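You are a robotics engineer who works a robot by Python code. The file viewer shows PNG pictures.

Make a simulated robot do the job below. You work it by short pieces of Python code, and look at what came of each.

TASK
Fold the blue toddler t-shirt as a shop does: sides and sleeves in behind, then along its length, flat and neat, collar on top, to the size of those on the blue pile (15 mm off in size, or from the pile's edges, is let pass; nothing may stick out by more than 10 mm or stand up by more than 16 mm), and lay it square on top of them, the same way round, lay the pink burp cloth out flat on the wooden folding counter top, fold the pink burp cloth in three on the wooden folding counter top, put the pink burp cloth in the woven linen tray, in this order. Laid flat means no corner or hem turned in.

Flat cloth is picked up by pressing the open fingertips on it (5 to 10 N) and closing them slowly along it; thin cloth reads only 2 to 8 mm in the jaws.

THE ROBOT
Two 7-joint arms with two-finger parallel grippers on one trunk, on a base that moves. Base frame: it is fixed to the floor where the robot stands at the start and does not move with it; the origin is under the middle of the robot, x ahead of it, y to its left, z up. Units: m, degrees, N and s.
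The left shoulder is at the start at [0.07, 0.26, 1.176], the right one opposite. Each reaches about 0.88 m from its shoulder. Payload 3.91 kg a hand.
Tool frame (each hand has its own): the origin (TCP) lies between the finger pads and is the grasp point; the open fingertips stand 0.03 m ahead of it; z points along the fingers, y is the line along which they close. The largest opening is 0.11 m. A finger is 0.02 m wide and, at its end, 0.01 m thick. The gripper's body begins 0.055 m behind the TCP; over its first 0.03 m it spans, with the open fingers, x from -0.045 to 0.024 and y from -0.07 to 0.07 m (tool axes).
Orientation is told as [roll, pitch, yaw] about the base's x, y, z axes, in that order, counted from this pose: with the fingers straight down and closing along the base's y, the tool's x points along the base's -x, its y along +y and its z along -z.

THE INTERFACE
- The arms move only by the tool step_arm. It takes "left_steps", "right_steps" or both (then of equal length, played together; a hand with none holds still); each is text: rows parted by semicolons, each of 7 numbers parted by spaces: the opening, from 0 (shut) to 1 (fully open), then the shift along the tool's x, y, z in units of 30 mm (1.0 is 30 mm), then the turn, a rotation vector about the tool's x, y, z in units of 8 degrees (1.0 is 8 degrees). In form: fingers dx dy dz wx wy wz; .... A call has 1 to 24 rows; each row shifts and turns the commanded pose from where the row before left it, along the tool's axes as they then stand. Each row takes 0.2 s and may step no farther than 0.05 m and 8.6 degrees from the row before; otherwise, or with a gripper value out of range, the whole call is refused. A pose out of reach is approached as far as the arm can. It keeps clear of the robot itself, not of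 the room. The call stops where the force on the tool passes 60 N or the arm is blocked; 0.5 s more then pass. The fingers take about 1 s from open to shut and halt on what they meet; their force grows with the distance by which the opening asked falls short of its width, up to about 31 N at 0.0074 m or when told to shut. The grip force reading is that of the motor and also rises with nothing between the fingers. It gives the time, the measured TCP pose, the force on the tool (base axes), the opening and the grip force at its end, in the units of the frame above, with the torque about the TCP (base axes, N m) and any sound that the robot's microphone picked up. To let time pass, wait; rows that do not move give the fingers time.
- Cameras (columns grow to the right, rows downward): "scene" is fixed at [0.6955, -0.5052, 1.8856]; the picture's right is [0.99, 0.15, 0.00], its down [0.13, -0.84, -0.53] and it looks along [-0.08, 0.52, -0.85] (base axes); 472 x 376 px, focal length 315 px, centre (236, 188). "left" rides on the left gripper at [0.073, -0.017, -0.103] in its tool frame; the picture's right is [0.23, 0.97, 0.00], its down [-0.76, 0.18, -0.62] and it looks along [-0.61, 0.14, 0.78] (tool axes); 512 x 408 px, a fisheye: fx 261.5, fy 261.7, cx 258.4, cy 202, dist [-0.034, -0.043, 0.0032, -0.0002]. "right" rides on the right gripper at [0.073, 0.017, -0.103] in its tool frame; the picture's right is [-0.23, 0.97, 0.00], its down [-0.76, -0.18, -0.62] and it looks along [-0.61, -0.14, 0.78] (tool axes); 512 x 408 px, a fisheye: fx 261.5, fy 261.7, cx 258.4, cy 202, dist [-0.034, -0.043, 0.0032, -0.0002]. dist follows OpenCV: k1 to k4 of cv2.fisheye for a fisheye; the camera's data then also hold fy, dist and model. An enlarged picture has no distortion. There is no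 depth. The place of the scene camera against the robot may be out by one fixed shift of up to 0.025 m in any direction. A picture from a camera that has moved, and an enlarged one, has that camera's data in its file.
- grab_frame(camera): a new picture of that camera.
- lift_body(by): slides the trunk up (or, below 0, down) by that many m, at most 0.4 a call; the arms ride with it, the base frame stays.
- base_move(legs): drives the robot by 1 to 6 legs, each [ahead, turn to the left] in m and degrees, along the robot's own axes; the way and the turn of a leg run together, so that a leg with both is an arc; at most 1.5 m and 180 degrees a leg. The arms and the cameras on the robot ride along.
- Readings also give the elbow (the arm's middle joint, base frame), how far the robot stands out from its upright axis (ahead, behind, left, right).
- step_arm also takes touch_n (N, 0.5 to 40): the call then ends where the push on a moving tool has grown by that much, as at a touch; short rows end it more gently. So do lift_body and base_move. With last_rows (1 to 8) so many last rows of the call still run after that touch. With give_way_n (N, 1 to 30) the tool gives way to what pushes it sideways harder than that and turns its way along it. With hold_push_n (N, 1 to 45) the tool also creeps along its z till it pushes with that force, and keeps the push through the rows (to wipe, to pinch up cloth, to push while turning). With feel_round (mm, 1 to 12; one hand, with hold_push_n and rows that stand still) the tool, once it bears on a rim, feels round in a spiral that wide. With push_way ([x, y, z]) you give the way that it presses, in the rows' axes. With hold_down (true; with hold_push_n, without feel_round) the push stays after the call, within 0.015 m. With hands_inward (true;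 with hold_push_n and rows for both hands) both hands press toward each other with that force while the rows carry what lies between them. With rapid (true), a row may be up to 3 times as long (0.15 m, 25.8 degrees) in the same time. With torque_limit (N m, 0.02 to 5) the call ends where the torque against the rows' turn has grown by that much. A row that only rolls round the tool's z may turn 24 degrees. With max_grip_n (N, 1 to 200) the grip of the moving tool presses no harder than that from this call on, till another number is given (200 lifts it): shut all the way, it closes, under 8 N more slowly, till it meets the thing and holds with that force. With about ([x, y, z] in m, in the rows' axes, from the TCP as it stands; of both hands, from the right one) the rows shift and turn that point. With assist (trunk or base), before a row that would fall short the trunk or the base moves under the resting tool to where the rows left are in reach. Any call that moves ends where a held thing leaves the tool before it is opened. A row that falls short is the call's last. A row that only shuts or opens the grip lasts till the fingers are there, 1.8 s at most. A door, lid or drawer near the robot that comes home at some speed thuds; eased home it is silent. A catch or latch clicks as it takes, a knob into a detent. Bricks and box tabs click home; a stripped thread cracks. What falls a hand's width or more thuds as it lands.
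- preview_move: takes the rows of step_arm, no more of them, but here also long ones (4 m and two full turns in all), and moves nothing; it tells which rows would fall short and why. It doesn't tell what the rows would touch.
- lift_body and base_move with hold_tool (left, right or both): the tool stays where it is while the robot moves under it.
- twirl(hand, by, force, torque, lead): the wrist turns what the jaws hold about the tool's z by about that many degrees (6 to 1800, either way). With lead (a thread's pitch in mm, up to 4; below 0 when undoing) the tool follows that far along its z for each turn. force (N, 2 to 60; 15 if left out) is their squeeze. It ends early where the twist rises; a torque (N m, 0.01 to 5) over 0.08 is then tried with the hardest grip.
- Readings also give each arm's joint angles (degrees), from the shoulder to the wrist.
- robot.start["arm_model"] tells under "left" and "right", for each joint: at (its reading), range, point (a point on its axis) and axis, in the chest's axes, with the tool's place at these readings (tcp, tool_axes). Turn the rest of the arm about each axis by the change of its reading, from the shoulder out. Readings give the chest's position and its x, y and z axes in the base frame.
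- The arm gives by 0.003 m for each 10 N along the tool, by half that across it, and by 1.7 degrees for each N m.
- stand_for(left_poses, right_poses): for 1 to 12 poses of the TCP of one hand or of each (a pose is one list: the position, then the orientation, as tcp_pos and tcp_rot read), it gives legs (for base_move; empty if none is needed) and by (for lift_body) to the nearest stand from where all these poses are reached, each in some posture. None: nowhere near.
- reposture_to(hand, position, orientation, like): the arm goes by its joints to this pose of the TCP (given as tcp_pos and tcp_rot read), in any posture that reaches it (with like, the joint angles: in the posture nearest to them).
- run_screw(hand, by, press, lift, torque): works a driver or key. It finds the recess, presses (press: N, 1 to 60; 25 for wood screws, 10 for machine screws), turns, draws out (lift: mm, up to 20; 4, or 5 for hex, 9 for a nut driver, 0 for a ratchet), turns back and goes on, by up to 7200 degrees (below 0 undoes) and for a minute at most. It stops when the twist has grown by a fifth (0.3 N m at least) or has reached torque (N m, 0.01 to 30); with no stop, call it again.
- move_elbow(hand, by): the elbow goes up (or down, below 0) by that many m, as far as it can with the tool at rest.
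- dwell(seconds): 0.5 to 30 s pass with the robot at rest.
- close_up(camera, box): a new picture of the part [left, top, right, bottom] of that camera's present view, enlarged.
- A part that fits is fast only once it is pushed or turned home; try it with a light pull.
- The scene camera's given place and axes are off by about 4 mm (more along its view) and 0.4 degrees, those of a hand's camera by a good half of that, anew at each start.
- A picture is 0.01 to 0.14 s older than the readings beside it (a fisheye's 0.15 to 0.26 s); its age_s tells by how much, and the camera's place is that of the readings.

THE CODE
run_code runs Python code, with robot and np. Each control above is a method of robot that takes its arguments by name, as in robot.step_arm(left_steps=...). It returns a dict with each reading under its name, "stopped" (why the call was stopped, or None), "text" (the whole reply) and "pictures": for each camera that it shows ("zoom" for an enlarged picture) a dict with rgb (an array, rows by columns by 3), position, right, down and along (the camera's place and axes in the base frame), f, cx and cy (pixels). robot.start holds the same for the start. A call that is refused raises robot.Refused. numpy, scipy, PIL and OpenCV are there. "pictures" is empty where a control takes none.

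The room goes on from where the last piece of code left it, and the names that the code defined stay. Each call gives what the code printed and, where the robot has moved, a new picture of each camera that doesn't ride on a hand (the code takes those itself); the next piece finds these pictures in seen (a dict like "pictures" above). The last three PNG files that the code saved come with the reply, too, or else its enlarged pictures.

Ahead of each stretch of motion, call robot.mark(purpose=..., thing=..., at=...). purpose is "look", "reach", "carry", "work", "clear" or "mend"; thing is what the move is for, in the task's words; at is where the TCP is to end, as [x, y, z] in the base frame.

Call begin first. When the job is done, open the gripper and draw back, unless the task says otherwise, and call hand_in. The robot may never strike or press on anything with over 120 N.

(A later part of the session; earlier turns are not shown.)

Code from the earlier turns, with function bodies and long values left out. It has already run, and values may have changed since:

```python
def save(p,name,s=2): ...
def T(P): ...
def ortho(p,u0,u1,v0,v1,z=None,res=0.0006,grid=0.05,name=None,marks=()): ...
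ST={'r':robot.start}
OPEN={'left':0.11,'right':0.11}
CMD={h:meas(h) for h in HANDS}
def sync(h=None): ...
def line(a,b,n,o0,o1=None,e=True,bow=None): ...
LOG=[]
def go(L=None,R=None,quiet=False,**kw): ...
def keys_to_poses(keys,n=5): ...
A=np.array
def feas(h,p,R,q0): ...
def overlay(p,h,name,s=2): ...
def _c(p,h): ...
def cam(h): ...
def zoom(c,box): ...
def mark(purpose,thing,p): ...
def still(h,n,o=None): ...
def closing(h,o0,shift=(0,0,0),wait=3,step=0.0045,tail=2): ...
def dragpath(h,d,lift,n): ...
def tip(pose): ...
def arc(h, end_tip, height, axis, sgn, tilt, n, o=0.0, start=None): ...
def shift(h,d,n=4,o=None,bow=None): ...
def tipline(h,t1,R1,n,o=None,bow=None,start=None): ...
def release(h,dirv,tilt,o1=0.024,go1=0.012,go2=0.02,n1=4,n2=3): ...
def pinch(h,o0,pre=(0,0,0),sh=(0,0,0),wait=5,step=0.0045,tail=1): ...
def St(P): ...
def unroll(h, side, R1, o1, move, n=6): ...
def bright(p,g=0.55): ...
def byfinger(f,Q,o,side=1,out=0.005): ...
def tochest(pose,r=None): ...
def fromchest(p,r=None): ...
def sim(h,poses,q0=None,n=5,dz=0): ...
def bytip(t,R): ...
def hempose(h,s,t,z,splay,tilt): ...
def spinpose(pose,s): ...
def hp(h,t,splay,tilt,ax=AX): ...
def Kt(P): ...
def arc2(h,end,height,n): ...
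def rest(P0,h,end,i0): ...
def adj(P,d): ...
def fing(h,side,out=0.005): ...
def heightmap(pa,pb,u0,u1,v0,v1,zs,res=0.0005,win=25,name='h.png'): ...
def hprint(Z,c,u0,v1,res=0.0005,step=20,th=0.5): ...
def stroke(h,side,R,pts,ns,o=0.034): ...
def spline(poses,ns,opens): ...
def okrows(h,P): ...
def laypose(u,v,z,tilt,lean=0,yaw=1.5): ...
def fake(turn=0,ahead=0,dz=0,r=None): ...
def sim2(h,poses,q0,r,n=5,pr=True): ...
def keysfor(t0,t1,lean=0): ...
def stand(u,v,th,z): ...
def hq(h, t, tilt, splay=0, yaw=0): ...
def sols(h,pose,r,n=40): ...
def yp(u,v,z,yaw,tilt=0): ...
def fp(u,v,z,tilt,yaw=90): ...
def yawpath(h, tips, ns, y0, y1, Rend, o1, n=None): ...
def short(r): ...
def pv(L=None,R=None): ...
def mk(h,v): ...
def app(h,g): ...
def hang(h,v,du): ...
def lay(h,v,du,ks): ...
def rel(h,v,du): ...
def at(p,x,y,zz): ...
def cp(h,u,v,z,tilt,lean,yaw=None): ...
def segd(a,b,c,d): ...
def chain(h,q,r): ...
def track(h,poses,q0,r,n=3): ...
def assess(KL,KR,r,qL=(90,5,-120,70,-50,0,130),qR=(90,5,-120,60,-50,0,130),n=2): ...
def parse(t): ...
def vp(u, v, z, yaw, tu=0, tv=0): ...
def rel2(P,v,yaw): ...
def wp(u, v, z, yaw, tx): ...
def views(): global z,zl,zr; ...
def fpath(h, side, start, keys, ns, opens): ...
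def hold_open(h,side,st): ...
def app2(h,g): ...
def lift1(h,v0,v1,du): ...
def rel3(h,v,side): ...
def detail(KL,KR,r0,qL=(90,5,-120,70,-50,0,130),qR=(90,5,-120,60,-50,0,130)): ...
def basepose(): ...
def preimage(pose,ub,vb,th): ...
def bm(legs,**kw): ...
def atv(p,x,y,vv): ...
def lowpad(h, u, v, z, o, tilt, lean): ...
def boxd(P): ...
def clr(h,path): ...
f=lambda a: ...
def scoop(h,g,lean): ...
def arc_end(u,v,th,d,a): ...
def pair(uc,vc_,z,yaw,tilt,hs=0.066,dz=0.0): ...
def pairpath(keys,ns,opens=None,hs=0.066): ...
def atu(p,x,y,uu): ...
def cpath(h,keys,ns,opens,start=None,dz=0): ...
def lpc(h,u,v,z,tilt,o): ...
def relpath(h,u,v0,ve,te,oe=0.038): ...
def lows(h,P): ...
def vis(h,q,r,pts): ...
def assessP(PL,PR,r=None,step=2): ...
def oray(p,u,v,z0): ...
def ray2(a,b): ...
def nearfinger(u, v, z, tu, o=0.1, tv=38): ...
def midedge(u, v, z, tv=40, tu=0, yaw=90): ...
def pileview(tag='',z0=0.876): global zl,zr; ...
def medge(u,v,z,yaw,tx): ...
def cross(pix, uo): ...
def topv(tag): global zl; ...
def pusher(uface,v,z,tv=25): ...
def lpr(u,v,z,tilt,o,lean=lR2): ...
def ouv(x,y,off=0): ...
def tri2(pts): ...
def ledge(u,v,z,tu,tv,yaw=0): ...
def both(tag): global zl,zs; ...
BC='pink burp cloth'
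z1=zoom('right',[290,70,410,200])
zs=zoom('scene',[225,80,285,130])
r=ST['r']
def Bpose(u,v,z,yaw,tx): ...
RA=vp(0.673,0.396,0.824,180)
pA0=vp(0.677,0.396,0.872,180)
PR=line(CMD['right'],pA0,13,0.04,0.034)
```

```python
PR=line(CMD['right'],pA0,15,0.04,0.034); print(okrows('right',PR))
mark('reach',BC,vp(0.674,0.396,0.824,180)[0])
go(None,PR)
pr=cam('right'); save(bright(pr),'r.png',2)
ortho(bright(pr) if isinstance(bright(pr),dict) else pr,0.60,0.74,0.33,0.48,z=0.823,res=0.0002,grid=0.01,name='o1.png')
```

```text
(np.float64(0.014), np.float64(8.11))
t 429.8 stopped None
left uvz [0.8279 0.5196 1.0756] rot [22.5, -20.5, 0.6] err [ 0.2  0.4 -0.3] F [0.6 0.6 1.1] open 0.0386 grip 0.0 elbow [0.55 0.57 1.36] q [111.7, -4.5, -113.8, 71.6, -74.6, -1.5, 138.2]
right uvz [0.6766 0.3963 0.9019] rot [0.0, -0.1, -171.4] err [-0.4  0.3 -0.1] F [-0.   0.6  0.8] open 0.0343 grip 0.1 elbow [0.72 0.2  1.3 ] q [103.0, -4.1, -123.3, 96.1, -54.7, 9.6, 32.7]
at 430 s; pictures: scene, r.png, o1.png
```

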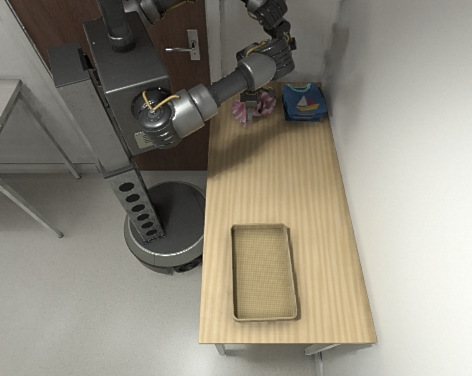

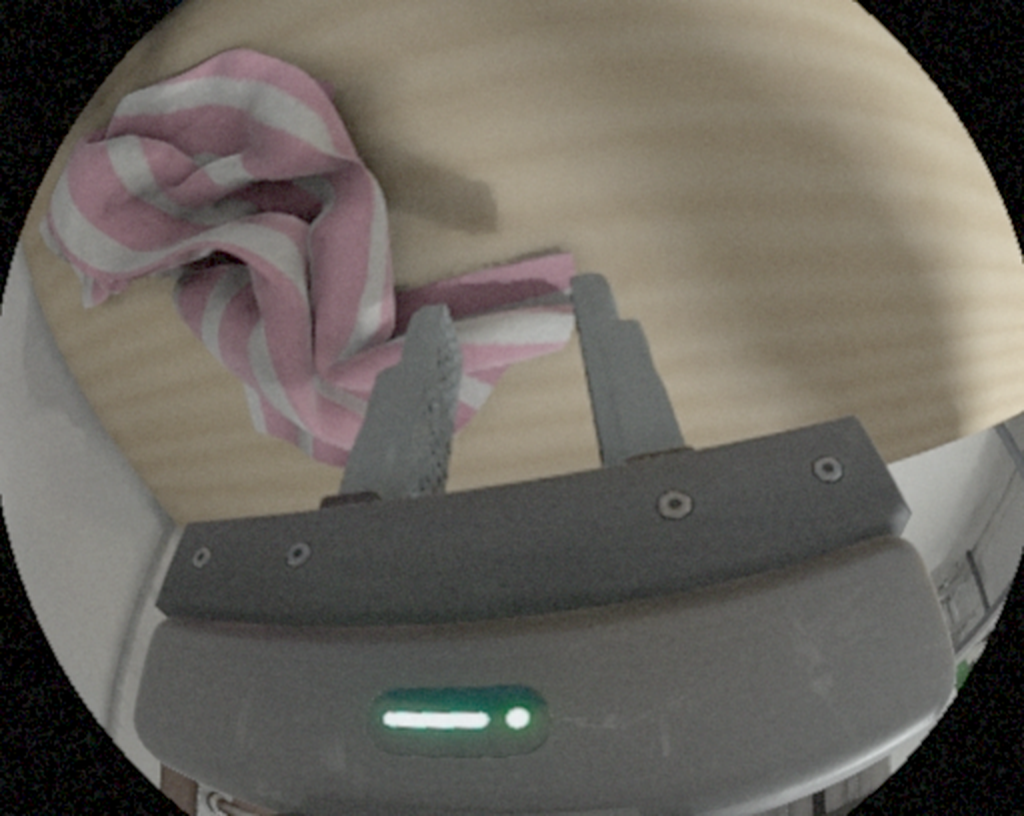

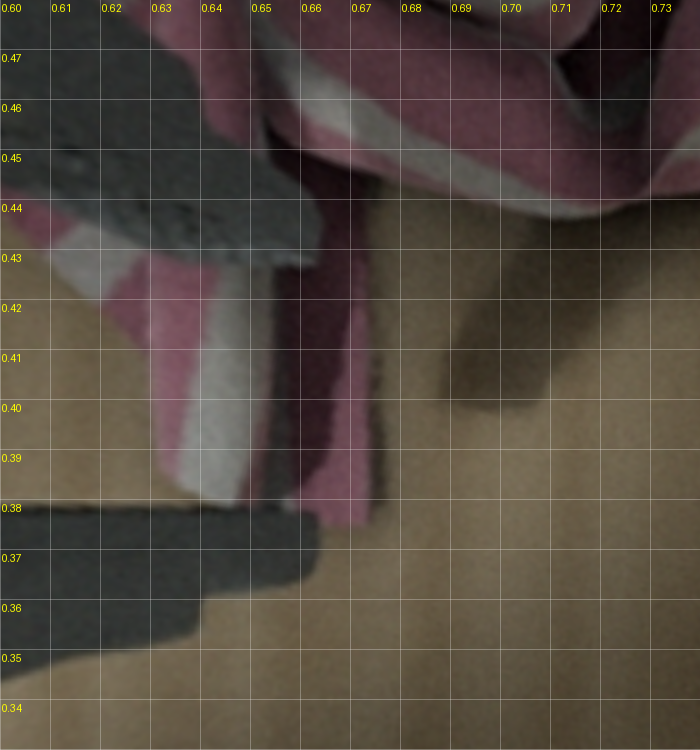

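```python
PR=spline([CMD['right'],vp(0.6755,0.396,0.838,180),vp(0.6715,0.396,0.828,180)],[3,3],[0.034,0.033,0.033])
go(None,PR,quiet=True)
r=go(None,pinch('right',0.033,wait=6),hold_push_n=7)
pr=cam('right'); save(bright(pr),'r.png',2)
```

```text
t 437.2 stopped None
left uvz [0.8274 0.5199 1.076 ] rot [22.5, -20.6, 0.6] err [-0.3  0.8  0.1] F [0.4 0.6 0.9] open 0.0386 grip 0.1 elbow [0.55 0.57 1.36] q [111.7, -4.5, -113.8, 71.7, -74.6, -1.6, 138.2]
right uvz [0.6711 0.3968 0.8519] rot [-0.3, 0.0, -171.5] err [-0.4  0.8 -6.1] F [0.  1.5 5.6] open 0.0 grip 23.9 elbow [0.72 0.21 1.26] q [97.2, -5.8, -126.6, 92.9, -52.1, 5.2, 31.6]
at 437 s; pictures: scene, r.png
```

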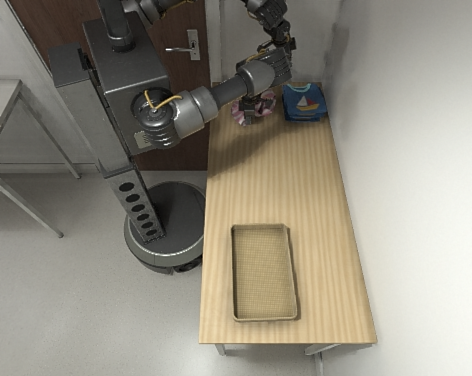

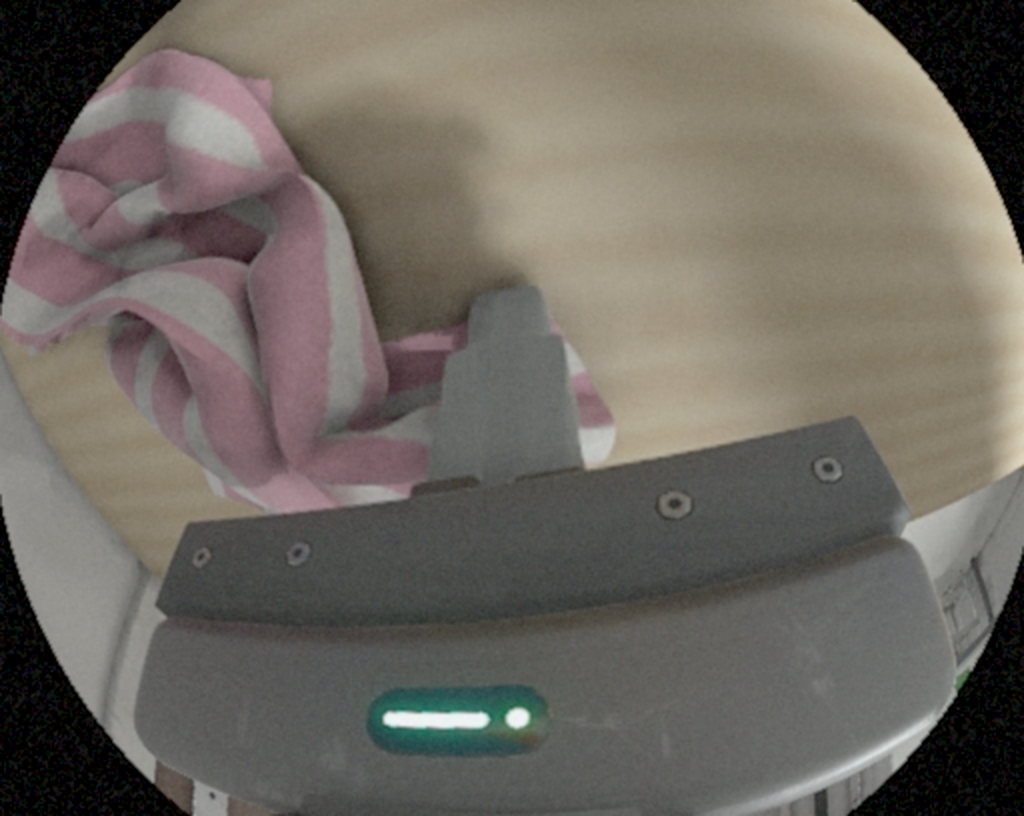

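```python
z1=zoom('right',[180,120,330,250]); save(bright(z1),'z1.png',2)
zs=zoom('scene',[225,90,275,135]); save(zs,'zs.png',2)
print(ST['r']['text'])
```

```text
time: 437.2
left_tcp_pos: [0.7408, 0.6373, 1.076]
left_tcp_rot: [22.5, -20.6, 0.6]
left_force: [0.3, 0.7, 0.9]
left_mean force: [0.28, 0.76, 0.97]
left_moment: [-0.11, 0.05, 0.04]
left_opening: 0.0386
left_gripper_force: 0.1
left_joint angles: [111.7, -4.5, -113.8, 71.7, -74.6, -1.6, 138.2]
left_elbow: [0.455, 0.646, 1.355]
right_tcp_pos: [0.6046, 0.4923, 0.8519]
right_tcp_rot: [-0.3, 0.0, -171.5]
right_force: [-0.2, 1.5, 5.6]
right_mean force: [-0.08, 0.65, 6.1]
right_moment: [-0.06, 0.02, -0.03]
right_opening: 0.0
right_gripper_force: 23.9
right_joint angles: [97.2, -5.8, -126.6, 92.9, -52.1, 5.2, 31.6]
right_elbow: [0.684, 0.317, 1.257]
right joints allow a turn about the tool's z of: [150.0, -210.0]
trunk travel left (down, up): [-0.738, 0.202]
robot x, y, heading: [0.2042, 0.2467, 32.2]
stands out: [0.69, 0.28, 0.32, 0.32]
chest position: [0.2033, 0.2497, 1.2284]
chest axes: [[0.8484, 0.5294, 0.0003], [-0.5294, 0.8484, -0.0001], [-0.0003, -0.0001, 1.0]]
at 437 s; pictures: z1.png, zs.png
```

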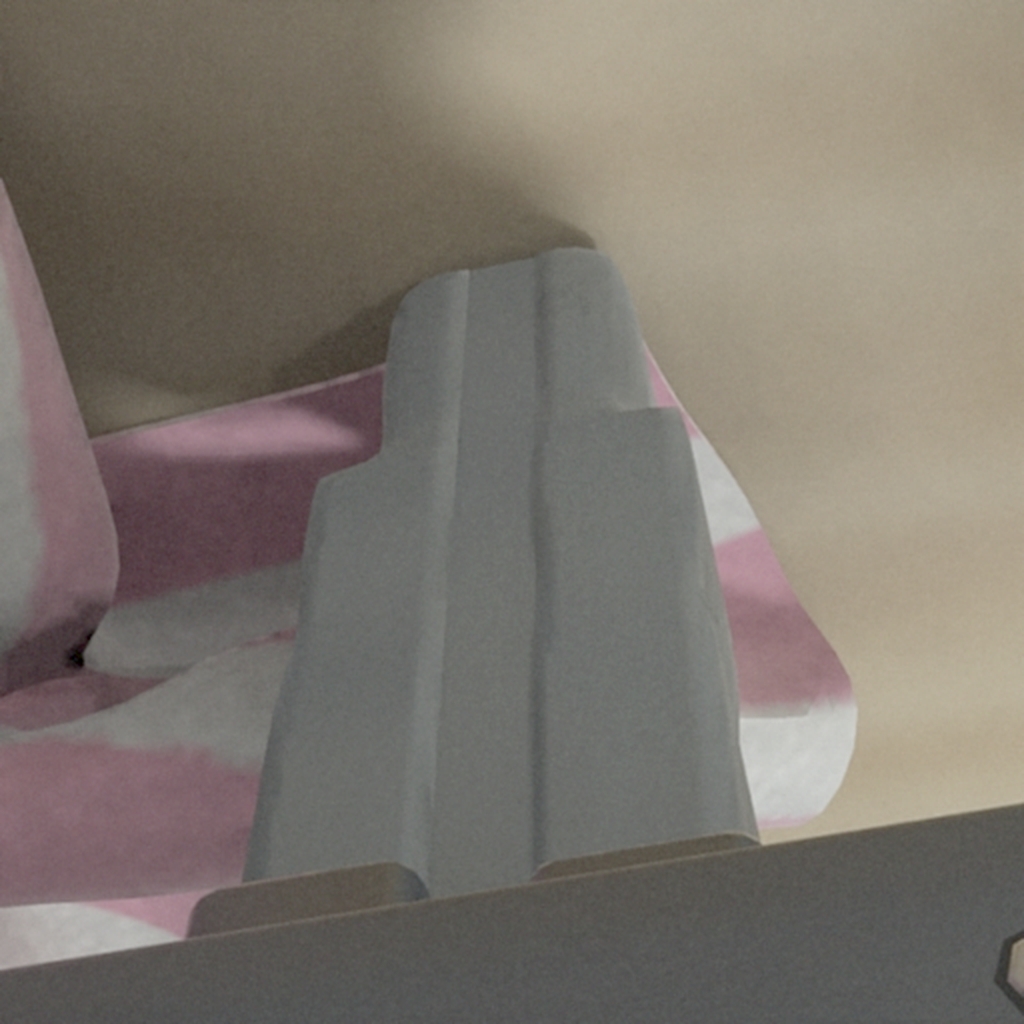

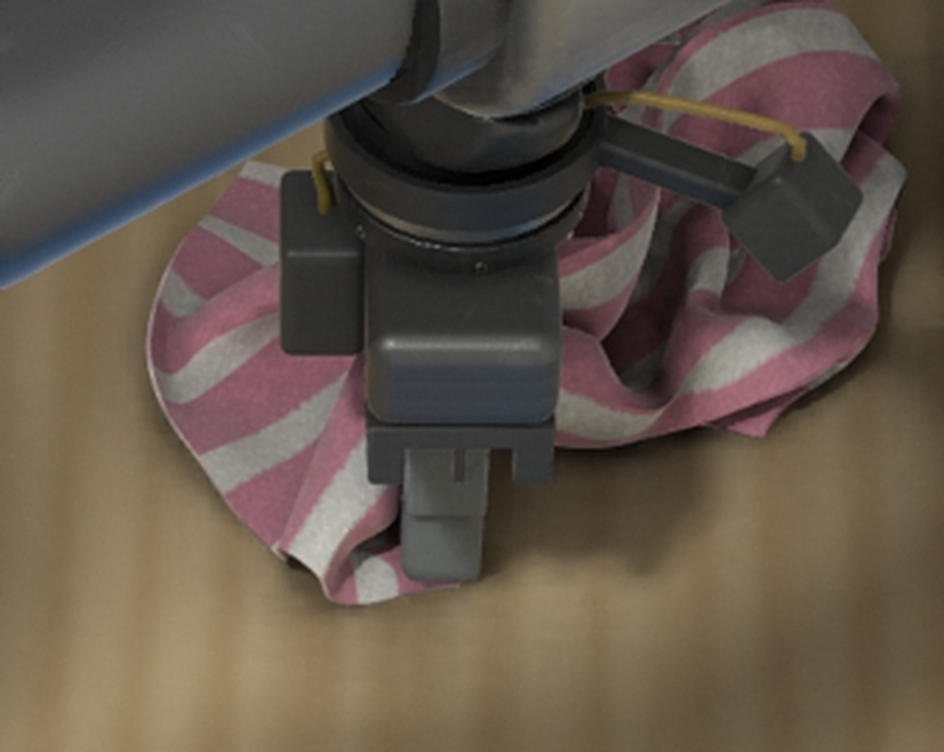

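```python
import re
prev=None
for t in LOG:
    tt=re.search(r'time: ([\d.]+)',t).group(1)
    s=''
    for h in('left','right'):
        m=re.search(h+r'_opening: ([-\d.]+)',t); g=re.search(h+r'_gripper_force: ([-\d.]+)',t)
        if m and float(m.group(1))<0.006: s+=' %s %s %s'%(h[0],m.group(1),g.group(1))
    if s: print(tt,s,end=' | ')
```

```text
23.1  l 0.0036 31.4 r 0.0038 31.0 | 25.0  l 0.0036 31.3 r 0.0036 31.1 | 28.1  l 0.0035 30.7 r 0.0036 30.9 | 31.7  l 0.0035 31.3 r 0.0035 30.9 | 33.2  l 0.0035 30.9 r 0.0035 31.2 | 35.3  l 0.0035 30.9 r 0.0035 31.1 | 37.3  l 0.0034 31.0 r 0.0036 30.8 | 39.9  l 0.0034 30.8 r 0.0035 31.2 | 41.3  l 0.0034 31.1 r 0.0035 30.9 | 54.3  l 0.0043 8.5 r 0.0001 0.8 | 58.4  l 0.0041 7.8 | 62.8  l 0.0038 6.1 r 0.0039 30.7 | 65.9  l 0.0036 5.9 r 0.0036 31.2 | 68.1  l 0.0036 6.0 r 0.0036 31.0 | 69.6  l 0.0036 5.4 r 0.0036 30.8 | 76.6  l 0.0 24.2 | 98.8  l 0.0048 7.2 r 0.0038 30.9 | 100.1  l 0.0042 4.8 r 0.0036 31.1 | 103.7  l 0.0041 3.9 r 0.0036 31.3 | 106.5  l 0.0041 5.0 r 0.0035 31.3 | 128.3  l 0.0043 31.2 | 130.4  l 0.0043 30.6 | 132.9  l 0.0043 31.3 | 139.4  l 0.0042 30.9 | 144.8  l 0.0042 30.7 | 147.2  l 0.0042 31.2 | 150.3  l 0.0042 30.5 | 155.6  l 0.0042 31.1 | 158.6  l 0.0041 31.2 | 166.4  l 0.0041 31.0 | 169.3  l 0.0041 31.3 | 174.7  l 0.0 23.9 r 0.0 24.6 | 175.9  l 0.0 23.6 r 0.0 24.0 | 178.8  l 0.0 23.8 r 0.0 24.3 | 214.5  l 0.0036 30.8 | 217.4  l 0.0032 31.6 | 219.3  l 0.0032 30.7 | 223.1  l 0.0032 31.1 r 0.0048 31.0 | 226.6  l 0.0032 30.9 r 0.0043 31.5 | 230.3  l 0.0032 30.9 r 0.0043 31.1 | 232.6  l 0.0032 31.0 r 0.0043 30.9 | 245.1  l 0.0036 30.9 r 0.0022 31.1 | 246.8  l 0.0036 31.1 r 0.0022 30.3 | 250.7  l 0.0035 31.2 r 0.0022 31.0 | 290.4  l 0.0043 31.4 r 0.0052 30.7 | 292.8  l 0.0039 31.0 r 0.0049 31.2 | 294.9  l 0.0039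 30.8 r 0.0049 31.3 | 296.8  l 0.0038 30.9 r 0.0048 31.4 | 375.0  r 0.0027 13.5 | 375.9  r 0.0027 13.5 | 377.2  r 0.0027 13.4 | 394.6  r 0.005 25.8 | 395.7  r 0.005 25.6 | 401.0  r 0.0 24.4 | 402.3  r 0.0 23.9 | 420.4  l 0.0025 5.0 | 421.5  l 0.0025 6.1 | 422.4  l 0.0025 6.1 | 437.2  r 0.0 23.9 |
at 437 s; pictures: none, as the robot has not moved
```

```python
for x,y in[(385,365),(95,437),(645,345),(690,432),(765,532),(855,700),(400,295),(605,255)]:
    print((x,y),at(z1,x,y,0.823))
ortho(z1,0.62,0.70,0.35,0.46,z=0.823,res=0.00015,grid=0.01,name='o1.png')
ortho(zs,0.58,0.74,0.35,0.56,z=0.823,res=0.00025,grid=0.01,name='o2.png')
for t in LOG:
    tt=float(re.search(r'time: ([\d.]+)',t).group(1))
    if tt in(23.1,62.8,98.8,128.3,214.5,223.1,245.1,174.7):
        print(tt,re.findall(r'(?:left|right)_(?:tcp_pos|tcp_rot|force): \[[^\]]*\]',t))
```

```text
(385, 365) [0.674 0.41  0.823]
(95, 437) [0.673 0.438 0.823]
(645, 345) [0.671 0.386 0.823]
(690, 432) [0.661 0.384 0.823]
(765, 532) [0.648 0.379 0.823]
(855, 700) [0.625 0.373 0.823]
(400, 295) [0.681 0.406 0.823]
(605, 255) [0.68  0.388 0.823]
23.1 ['left_tcp_pos: [0.53, 0.3034, 0.8526]', 'left_tcp_rot: [0.3, -0.2, -49.0]', 'left_force: [0.1, -1.3, 9.5]', 'right_tcp_pos: [0.6404, 0.0468, 0.8526]', 'right_tcp_rot: [0.2, -0.2, -81.3]', 'right_force: [0.3, -0.3, 5.4]']
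62.8 ['left_tcp_pos: [0.8511, 0.3525, 0.8634]', 'left_tcp_rot: [0.3, -0.1, -110.2]', 'left_force: [0.1, -0.1, -0.3]', 'right_tcp_pos: [0.8437, 0.0937, 0.8526]', 'right_tcp_rot: [0.3, -0.2, -76.0]', 'right_force: [0.8, -0.2, 9.6]']
98.8 ['left_tcp_pos: [0.8291, 0.2577, 0.8547]', 'left_tcp_rot: [0.1, -3.3, -88.4]', 'left_force: [1.8, -0.5, 8.2]', 'right_tcp_pos: [0.8332, 0.1472, 0.8548]', 'right_tcp_rot: [-0.5, -2.9, 91.7]', 'right_force: [2.1, 0.8, 8.1]']
128.3 ['left_tcp_pos: [0.6454, 0.196, 0.8552]', 'left_tcp_rot: [-2.9, -0.3, -97.6]', 'left_force: [1.0, -0.7, 6.4]', 'right_tcp_pos: [0.5588, -0.13, 0.98]', 'right_tcp_rot: [0.0, 0.1, 67.3]', 'right_force: [-0.1, 0.2, 0.3]']
174.7 ['left_tcp_pos: [0.62, 0.3051, 0.8948]', 'left_tcp_rot: [12.3, -6.0, -82.9]', 'left_force: [0.0, 0.0, 0.7]', 'right_tcp_pos: [0.6054, 0.1749, 0.8942]', 'right_tcp_rot: [-11.9, -5.8, 99.7]', 'right_force: [-0.1, -0.2, 0.1]']
214.5 ['left_tcp_pos: [0.5057, 0.1737, 0.855]', 'left_tcp_rot: [0.4, 0.2, 0.8]', 'left_force: [-0.4, 0.9, 5.9]', 'right_tcp_pos: [0.5285, -0.0138, 0.9807]', 'right_tcp_rot: [3.0, -1.0, 29.0]', 'right_force: [-0.2, 0.3, 0.4]']
223.1 ['left_tcp_pos: [0.5971, 0.3178, 0.9738]', 'left_tcp_rot: [4.5, -1.7, -66.6]', 'left_force: [-0.1, 0.2, 0.1]', 'right_tcp_pos: [0.5457, 0.1531, 0.8545]', 'right_tcp_rot: [1.0, -0.3, 19.0]', 'right_force: [-0.6, 0.6, 7.1]']
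245.1 ['left_tcp_pos: [0.5389, 0.3022, 0.8526]', 'left_tcp_rot: [0.2, -0.1, -46.2]', 'left_force: [-0.9, 0.6, 7.9]', 'right_tcp_pos: [0.6396, 0.0715, 0.8527]', 'right_tcp_rot: [-0.5, -0.1, 94.5]', 'right_force: [-0.5, -0.3, 6.3]']
at 437 s; pictures: o1.png, o2.png
```

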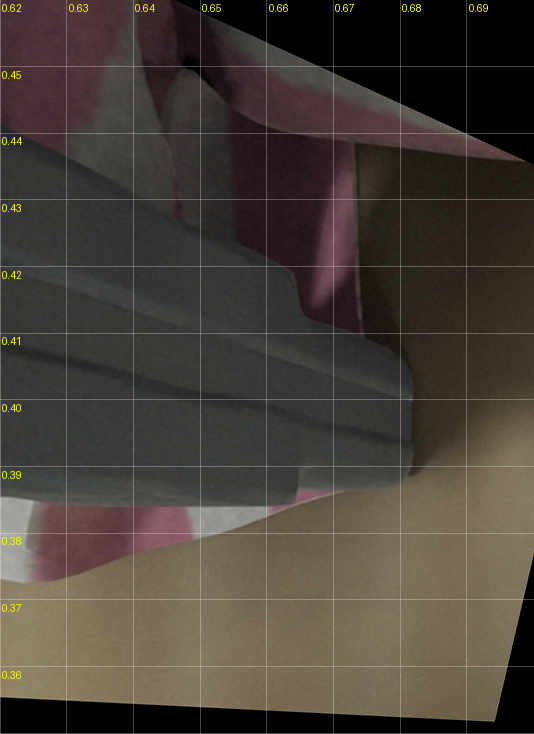

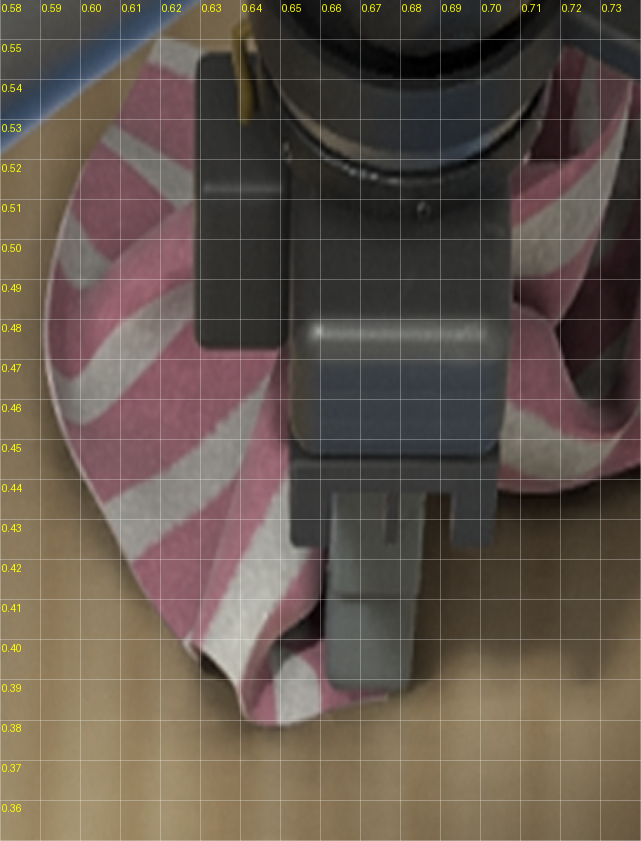

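```python
sync('right'); OPEN['right']=0.0
mark('mend',BC,vp(0.697,0.386,0.822,196)[0])
z0=T(tip(CMD['right']))[2]
PR=line(CMD['right'],vp(0.697,0.386,z0,196),6,0.0)
r=go(None,PR,hold_push_n=5)
zs=zoom('scene',[225,90,275,135]); ortho(zs,0.58,0.76,0.33,0.56,z=0.823,res=0.00025,grid=0.01,name='o2.png')
z1=zoom('right',[170,110,330,250]); save(bright(z1),'z1.png',2)
ortho(z1,0.62,0.73,0.34,0.46,z=0.823,res=0.00015,grid=0.01,name='o1.png')
```

```text
t 439.0 stopped None
left uvz [0.8276 0.5199 1.0759] rot [22.5, -20.5, 0.6] err [-0.1  0.7  0. ] F [0.5 0.5 0.9] open 0.0386 grip 0.0 elbow [0.55 0.57 1.36] q [111.7, -4.5, -113.8, 71.6, -74.6, -1.6, 138.2]
right uvz [0.6965 0.3859 0.852 ] rot [0.0, -0.2, -155.7] err [-0.5 -0.1  0.1] F [-0.2  1.5  3.4] open 0.0 grip 24.7 elbow [0.73 0.2  1.26] q [98.7, -4.4, -130.1, 91.5, -49.0, 7.9, 13.3]
at 439 s; pictures: scene, o2.png, z1.png, o1.png
```

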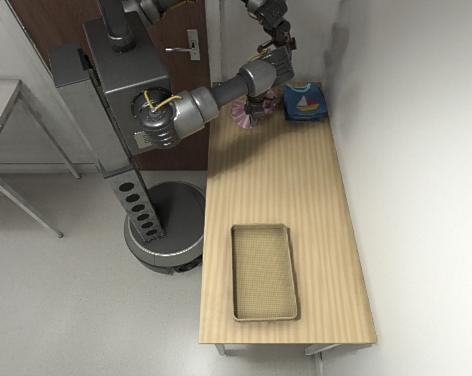

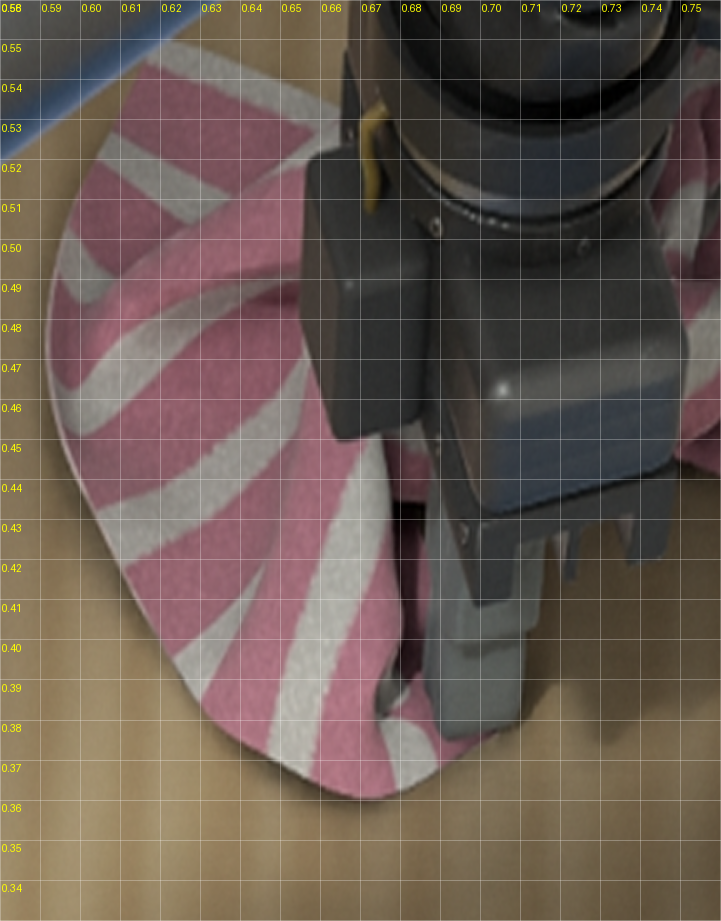

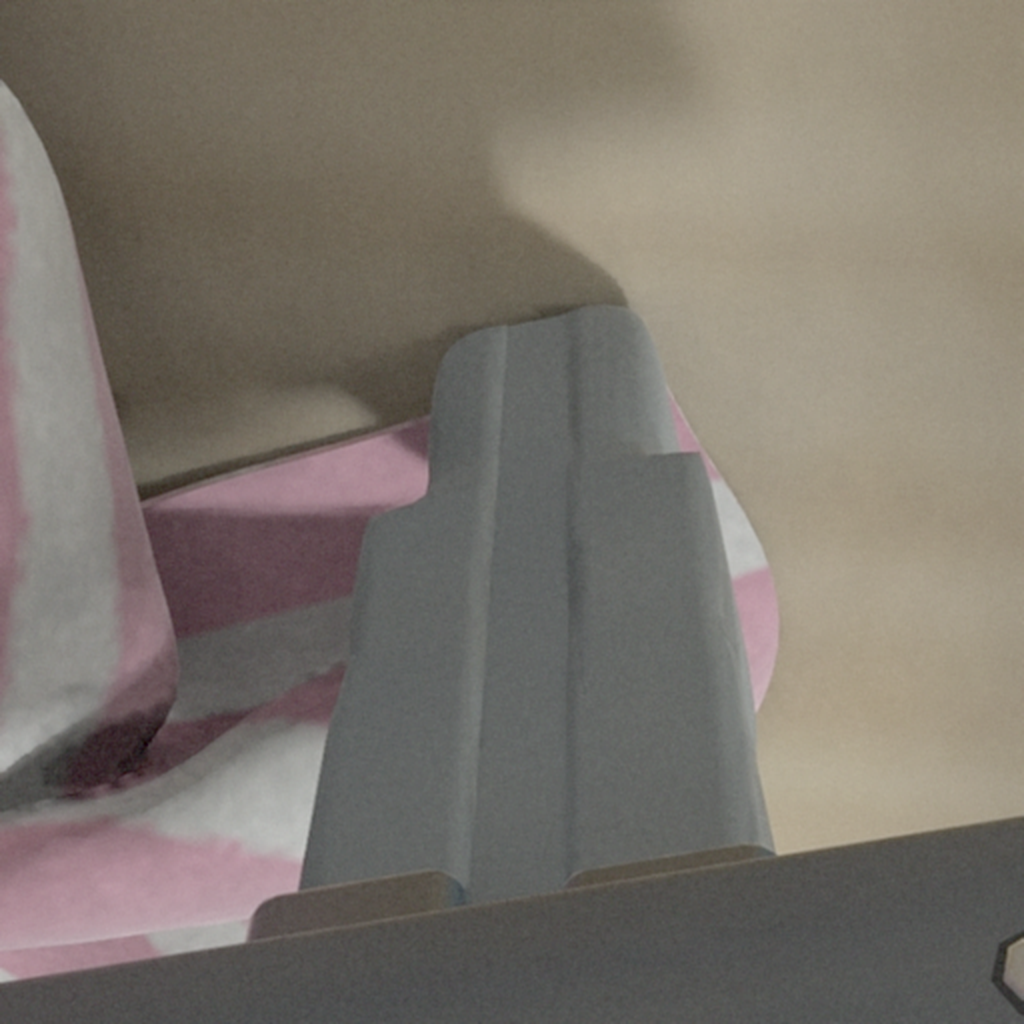

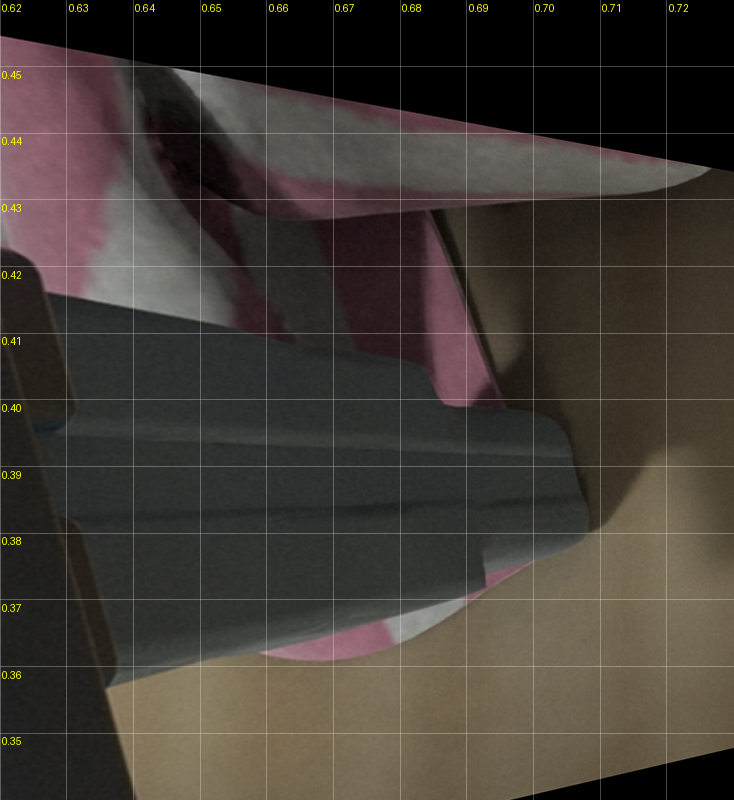

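```python
sync('right'); OPEN['right']=0.0
mark('reach',BC,vp(0.675,0.378,0.822,108)[0])
PR=spline([CMD['right'],vp(0.695,0.384,0.842,186),vp(0.684,0.378,0.856,148),vp(0.676,0.376,0.846,108)],[3,5,6],[0,0.006,0.03,0.04])
print(okrows('right',PR)); assessP(None,PR)
go(None,PR)
z1=zoom('right',[180,90,340,230]); save(bright(z1),'z1.png',2)
ortho(z1,0.62,0.73,0.34,0.46,z=0.823,res=0.00015,grid=0.01,name='o1.png')
```

```text
(np.float64(0.0082), np.float64(7.6))
{'eL': 0.0, 'eR': 0.0, 'mL': 16.0, 'mR': 21.0, 'd': 0.03, 'wall': 0.068} end q [ 116.   -6. -122.   74.  -68.    4.  142.] [  95.    0. -117.   97.  -62.    2.  101.] elbows [0.54 0.56 1.38] [0.74 0.18 1.25]
t 442.1 stopped None
left uvz [0.828  0.5199 1.0756] rot [22.4, -20.5, 0.6] err [ 0.3  0.8 -0.3] F [0.3 0.7 1. ] open 0.0386 grip 0.0 elbow [0.55 0.57 1.36] q [111.7, -4.5, -113.8, 71.7, -74.6, -1.6, 138.2]
right uvz [0.6767 0.3757 0.8744] rot [-0.1, 0.2, 116.8] err [ 0.7 -0.3 -1.6] F [0.  0.7 0.9] open 0.0389 grip 0.0 elbow [0.75 0.18 1.24] q [94.0, 1.0, -115.4, 96.7, -64.5, 1.0, 100.2]
at 442 s; pictures: scene, z1.png, o1.png
```

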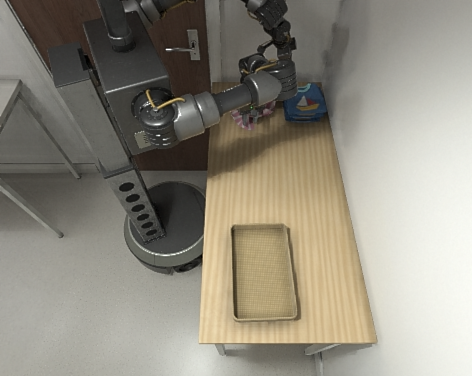

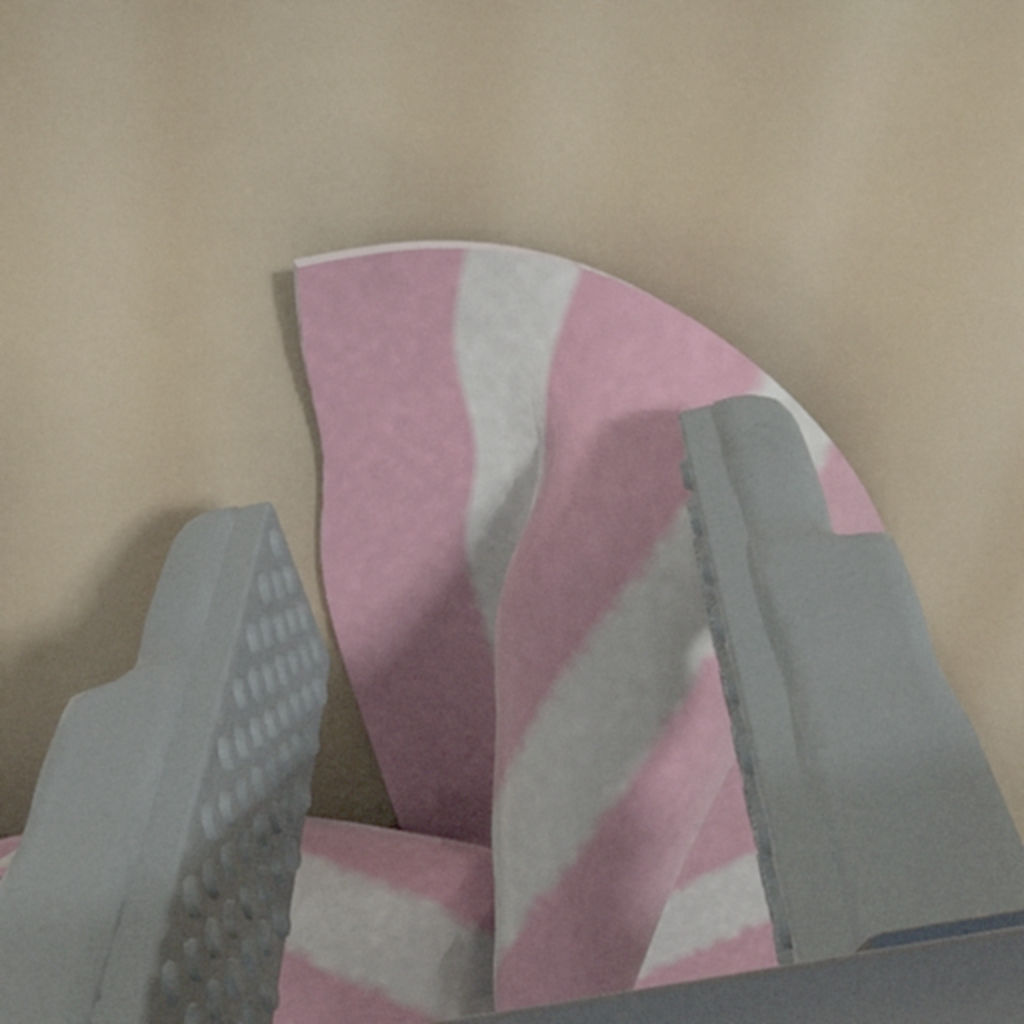

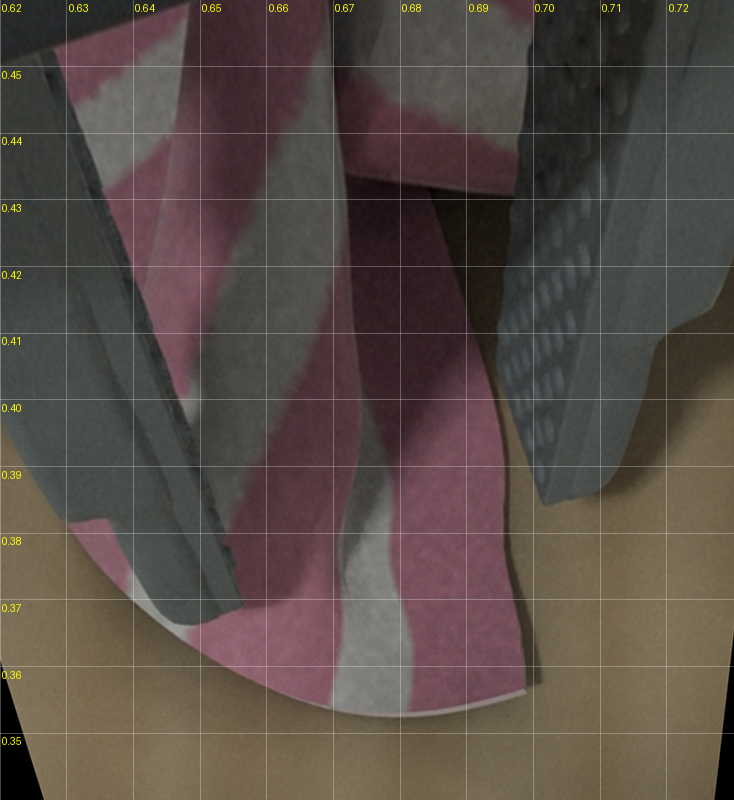

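```python
mark('reach',BC,vp(0.687,0.380,0.822,186)[0])
PR=spline([CMD['right'],vp(0.686,0.378,0.846,170),vp(0.687,0.380,0.827,186)],[8,4],[0.04,0.038,0.038])
print(okrows('right',PR))
go(None,PR,quiet=True)
r=go(None,pinch('right',0.038,wait=5,step=0.004),hold_push_n=8)
z1=zoom('right',[170,110,330,250]); save(bright(z1),'z1.png',2)
zs=zoom('scene',[230,95,270,130]); save(zs,'zs.png',2)
```

```text
(np.float64(0.0064), np.float64(7.75))
t 450.7 stopped None
left uvz [0.8274 0.5199 1.0759] rot [22.5, -20.6, 0.6] err [-0.3  0.8  0. ] F [0.6 0.7 1.2] open 0.0386 grip 0.0 elbow [0.55 0.57 1.36] q [111.6, -4.5, -113.9, 71.7, -74.5, -1.7, 138.3]
right uvz [0.6878 0.3799 0.8518] rot [0.1, 0.4, -165.1] err [ 0.8 -0.1 -5.2] F [0.2 1.4 6.3] open 0.0024 grip 30.9 elbow [0.73 0.2  1.26] q [97.2, -3.1, -127.2, 93.7, -52.3, 4.7, 23.1]
at 451 s; pictures: scene, z1.png, zs.png
```

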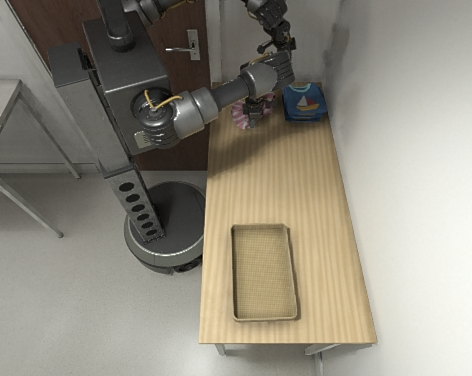

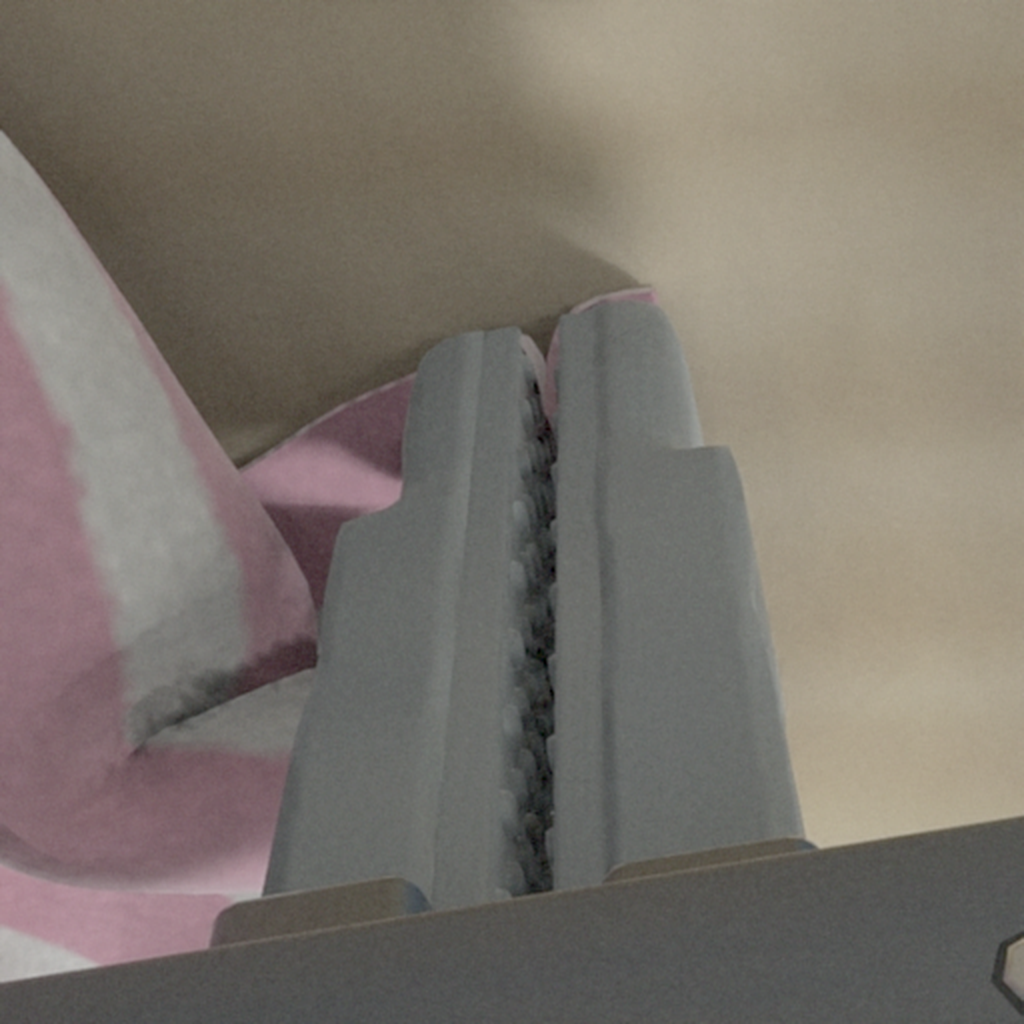

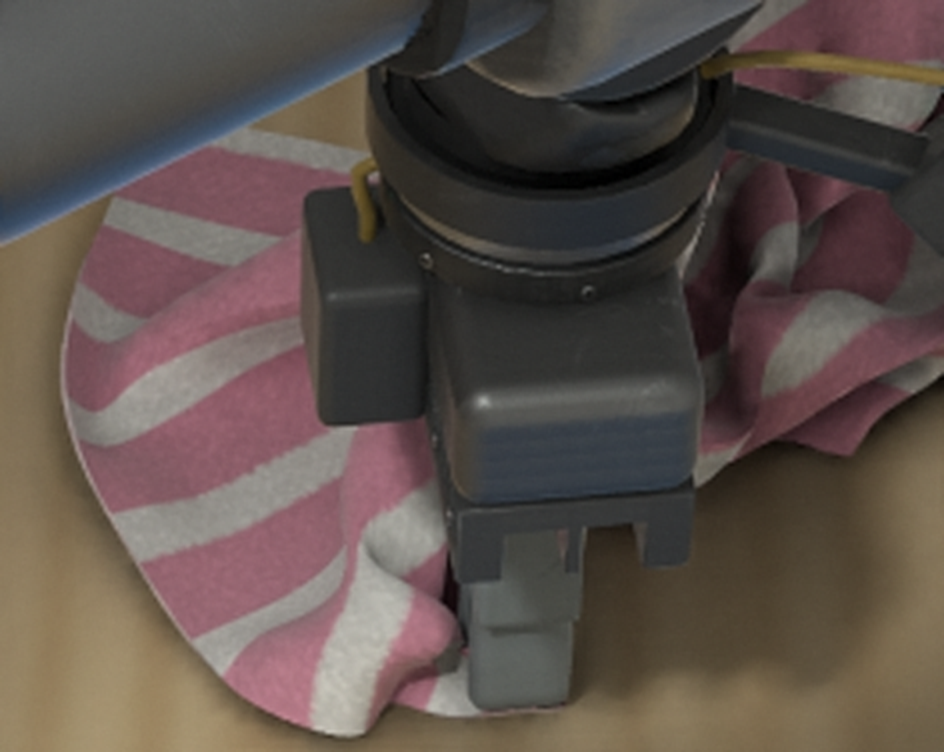

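```python
sync(); CMD['right']=(CMD['right'][0]-A([0,0,0.002]),CMD['right'][1]); OPEN['right']=0.0
RA2=vp(0.678,0.381,0.846,105,0,33)
PR=spline([CMD['right'],vp(0.686,0.382,0.836,170,0,6),RA2],[4,12],[0,0,0])+[(RA2[0],RA2[1],0.)]*6
LB0=medge(0.634,0.535,0.885,-110,30)
PL=spline([CMD['left'],vp(0.78,0.56,1.02,-35,12,24),vp(0.68,0.56,0.96,-88,8,28),LB0],[8,8,6],[0.04,0.04,0.038,0.038])
print(okrows('left',PL),okrows('right',PR)); a,b=assessP(PL,PR)
for (ql,_,_),(qr,_,_) in zip(a,b):
    cl,cr=chain('left',ql,ST['r']),chain('right',qr,ST['r'])
    print(np.round(cl[0][1],2),round(min(segd(x[0],x[1],y[0],y[1])-x[2]-y[2] for x in cl for y in cr),3), round(max(max(x[0][1],x[1][1])+x[2] for x in cl),3))
print(pv(PL,PR))
```

```text
(np.float64(0.0169), np.float64(6.75)) (np.float64(0.0051), np.float64(5.82))
{'eL': 0.0, 'eR': 0.0, 'mL': 13.0, 'mR': 22.0, 'd': 0.043, 'wall': 0.053} end q [ 107.   -8. -133.  111.  -71.   -9.   71.] [  76.   27. -100.  114.  -45.  -26.   82.] elbows [0.56 0.56 1.32] [0.77 0.01 1.14]
[0.54 0.56 1.37] 0.043 0.623
[0.54 0.56 1.38] 0.05 0.62
[0.54 0.56 1.38] 0.054 0.622
[0.54 0.56 1.38] 0.061 0.625
[0.54 0.56 1.38] 0.074 0.626
[0.54 0.57 1.38] 0.088 0.631
[0.53 0.57 1.39] 0.099 0.636
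[0.53 0.57 1.38] 0.118 0.637
[0.54 0.57 1.37] 0.119 0.633
[0.55 0.57 1.36] 0.098 0.633
[0.55 0.56 1.34] 0.079 0.629
[0.56 0.56 1.32] 0.068 0.625
OK
at 451 s; pictures: scene
```

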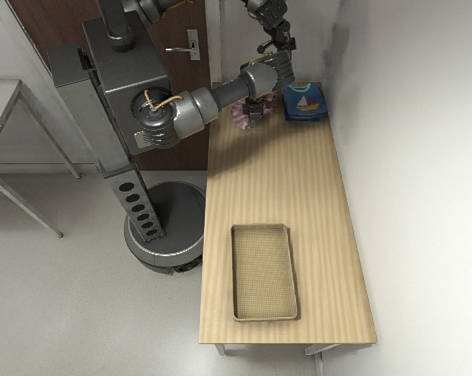

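```python
mark('reach',BC,medge(0.634,0.53,0.823,-110,30)[0])
go(PL,PR)
z1=zoom('left',[160,90,330,250]); save(bright(z1),'z1.png',2)
ortho(z1,0.57,0.70,0.46,0.58,z=0.823,res=0.00015,grid=0.01,name='o1.png')
```

```text
t 455.5 stopped None
left uvz [0.6318 0.5301 0.9159] rot [-0.2, 30.0, -101.8] err [ 0.   1.  -0.1] F [0.8 0.8 0.7] open 0.0386 grip 0.1 elbow [0.56 0.56 1.32] q [107.9, -8.2, -133.6, 111.4, -69.5, -8.3, 71.1]
right uvz [0.6782 0.3646 0.8705] rot [-9.2, -31.5, 115.9] err [ 0.2 -0.  -0.7] F [-0.2  0.4  0.9] open 0.0024 grip 31.0 elbow [0.78 0.02 1.18] q [83.7, 25.0, -111.9, 114.9, -36.3, -24.5, 85.2]
at 456 s; pictures: scene, z1.png, o1.png
```

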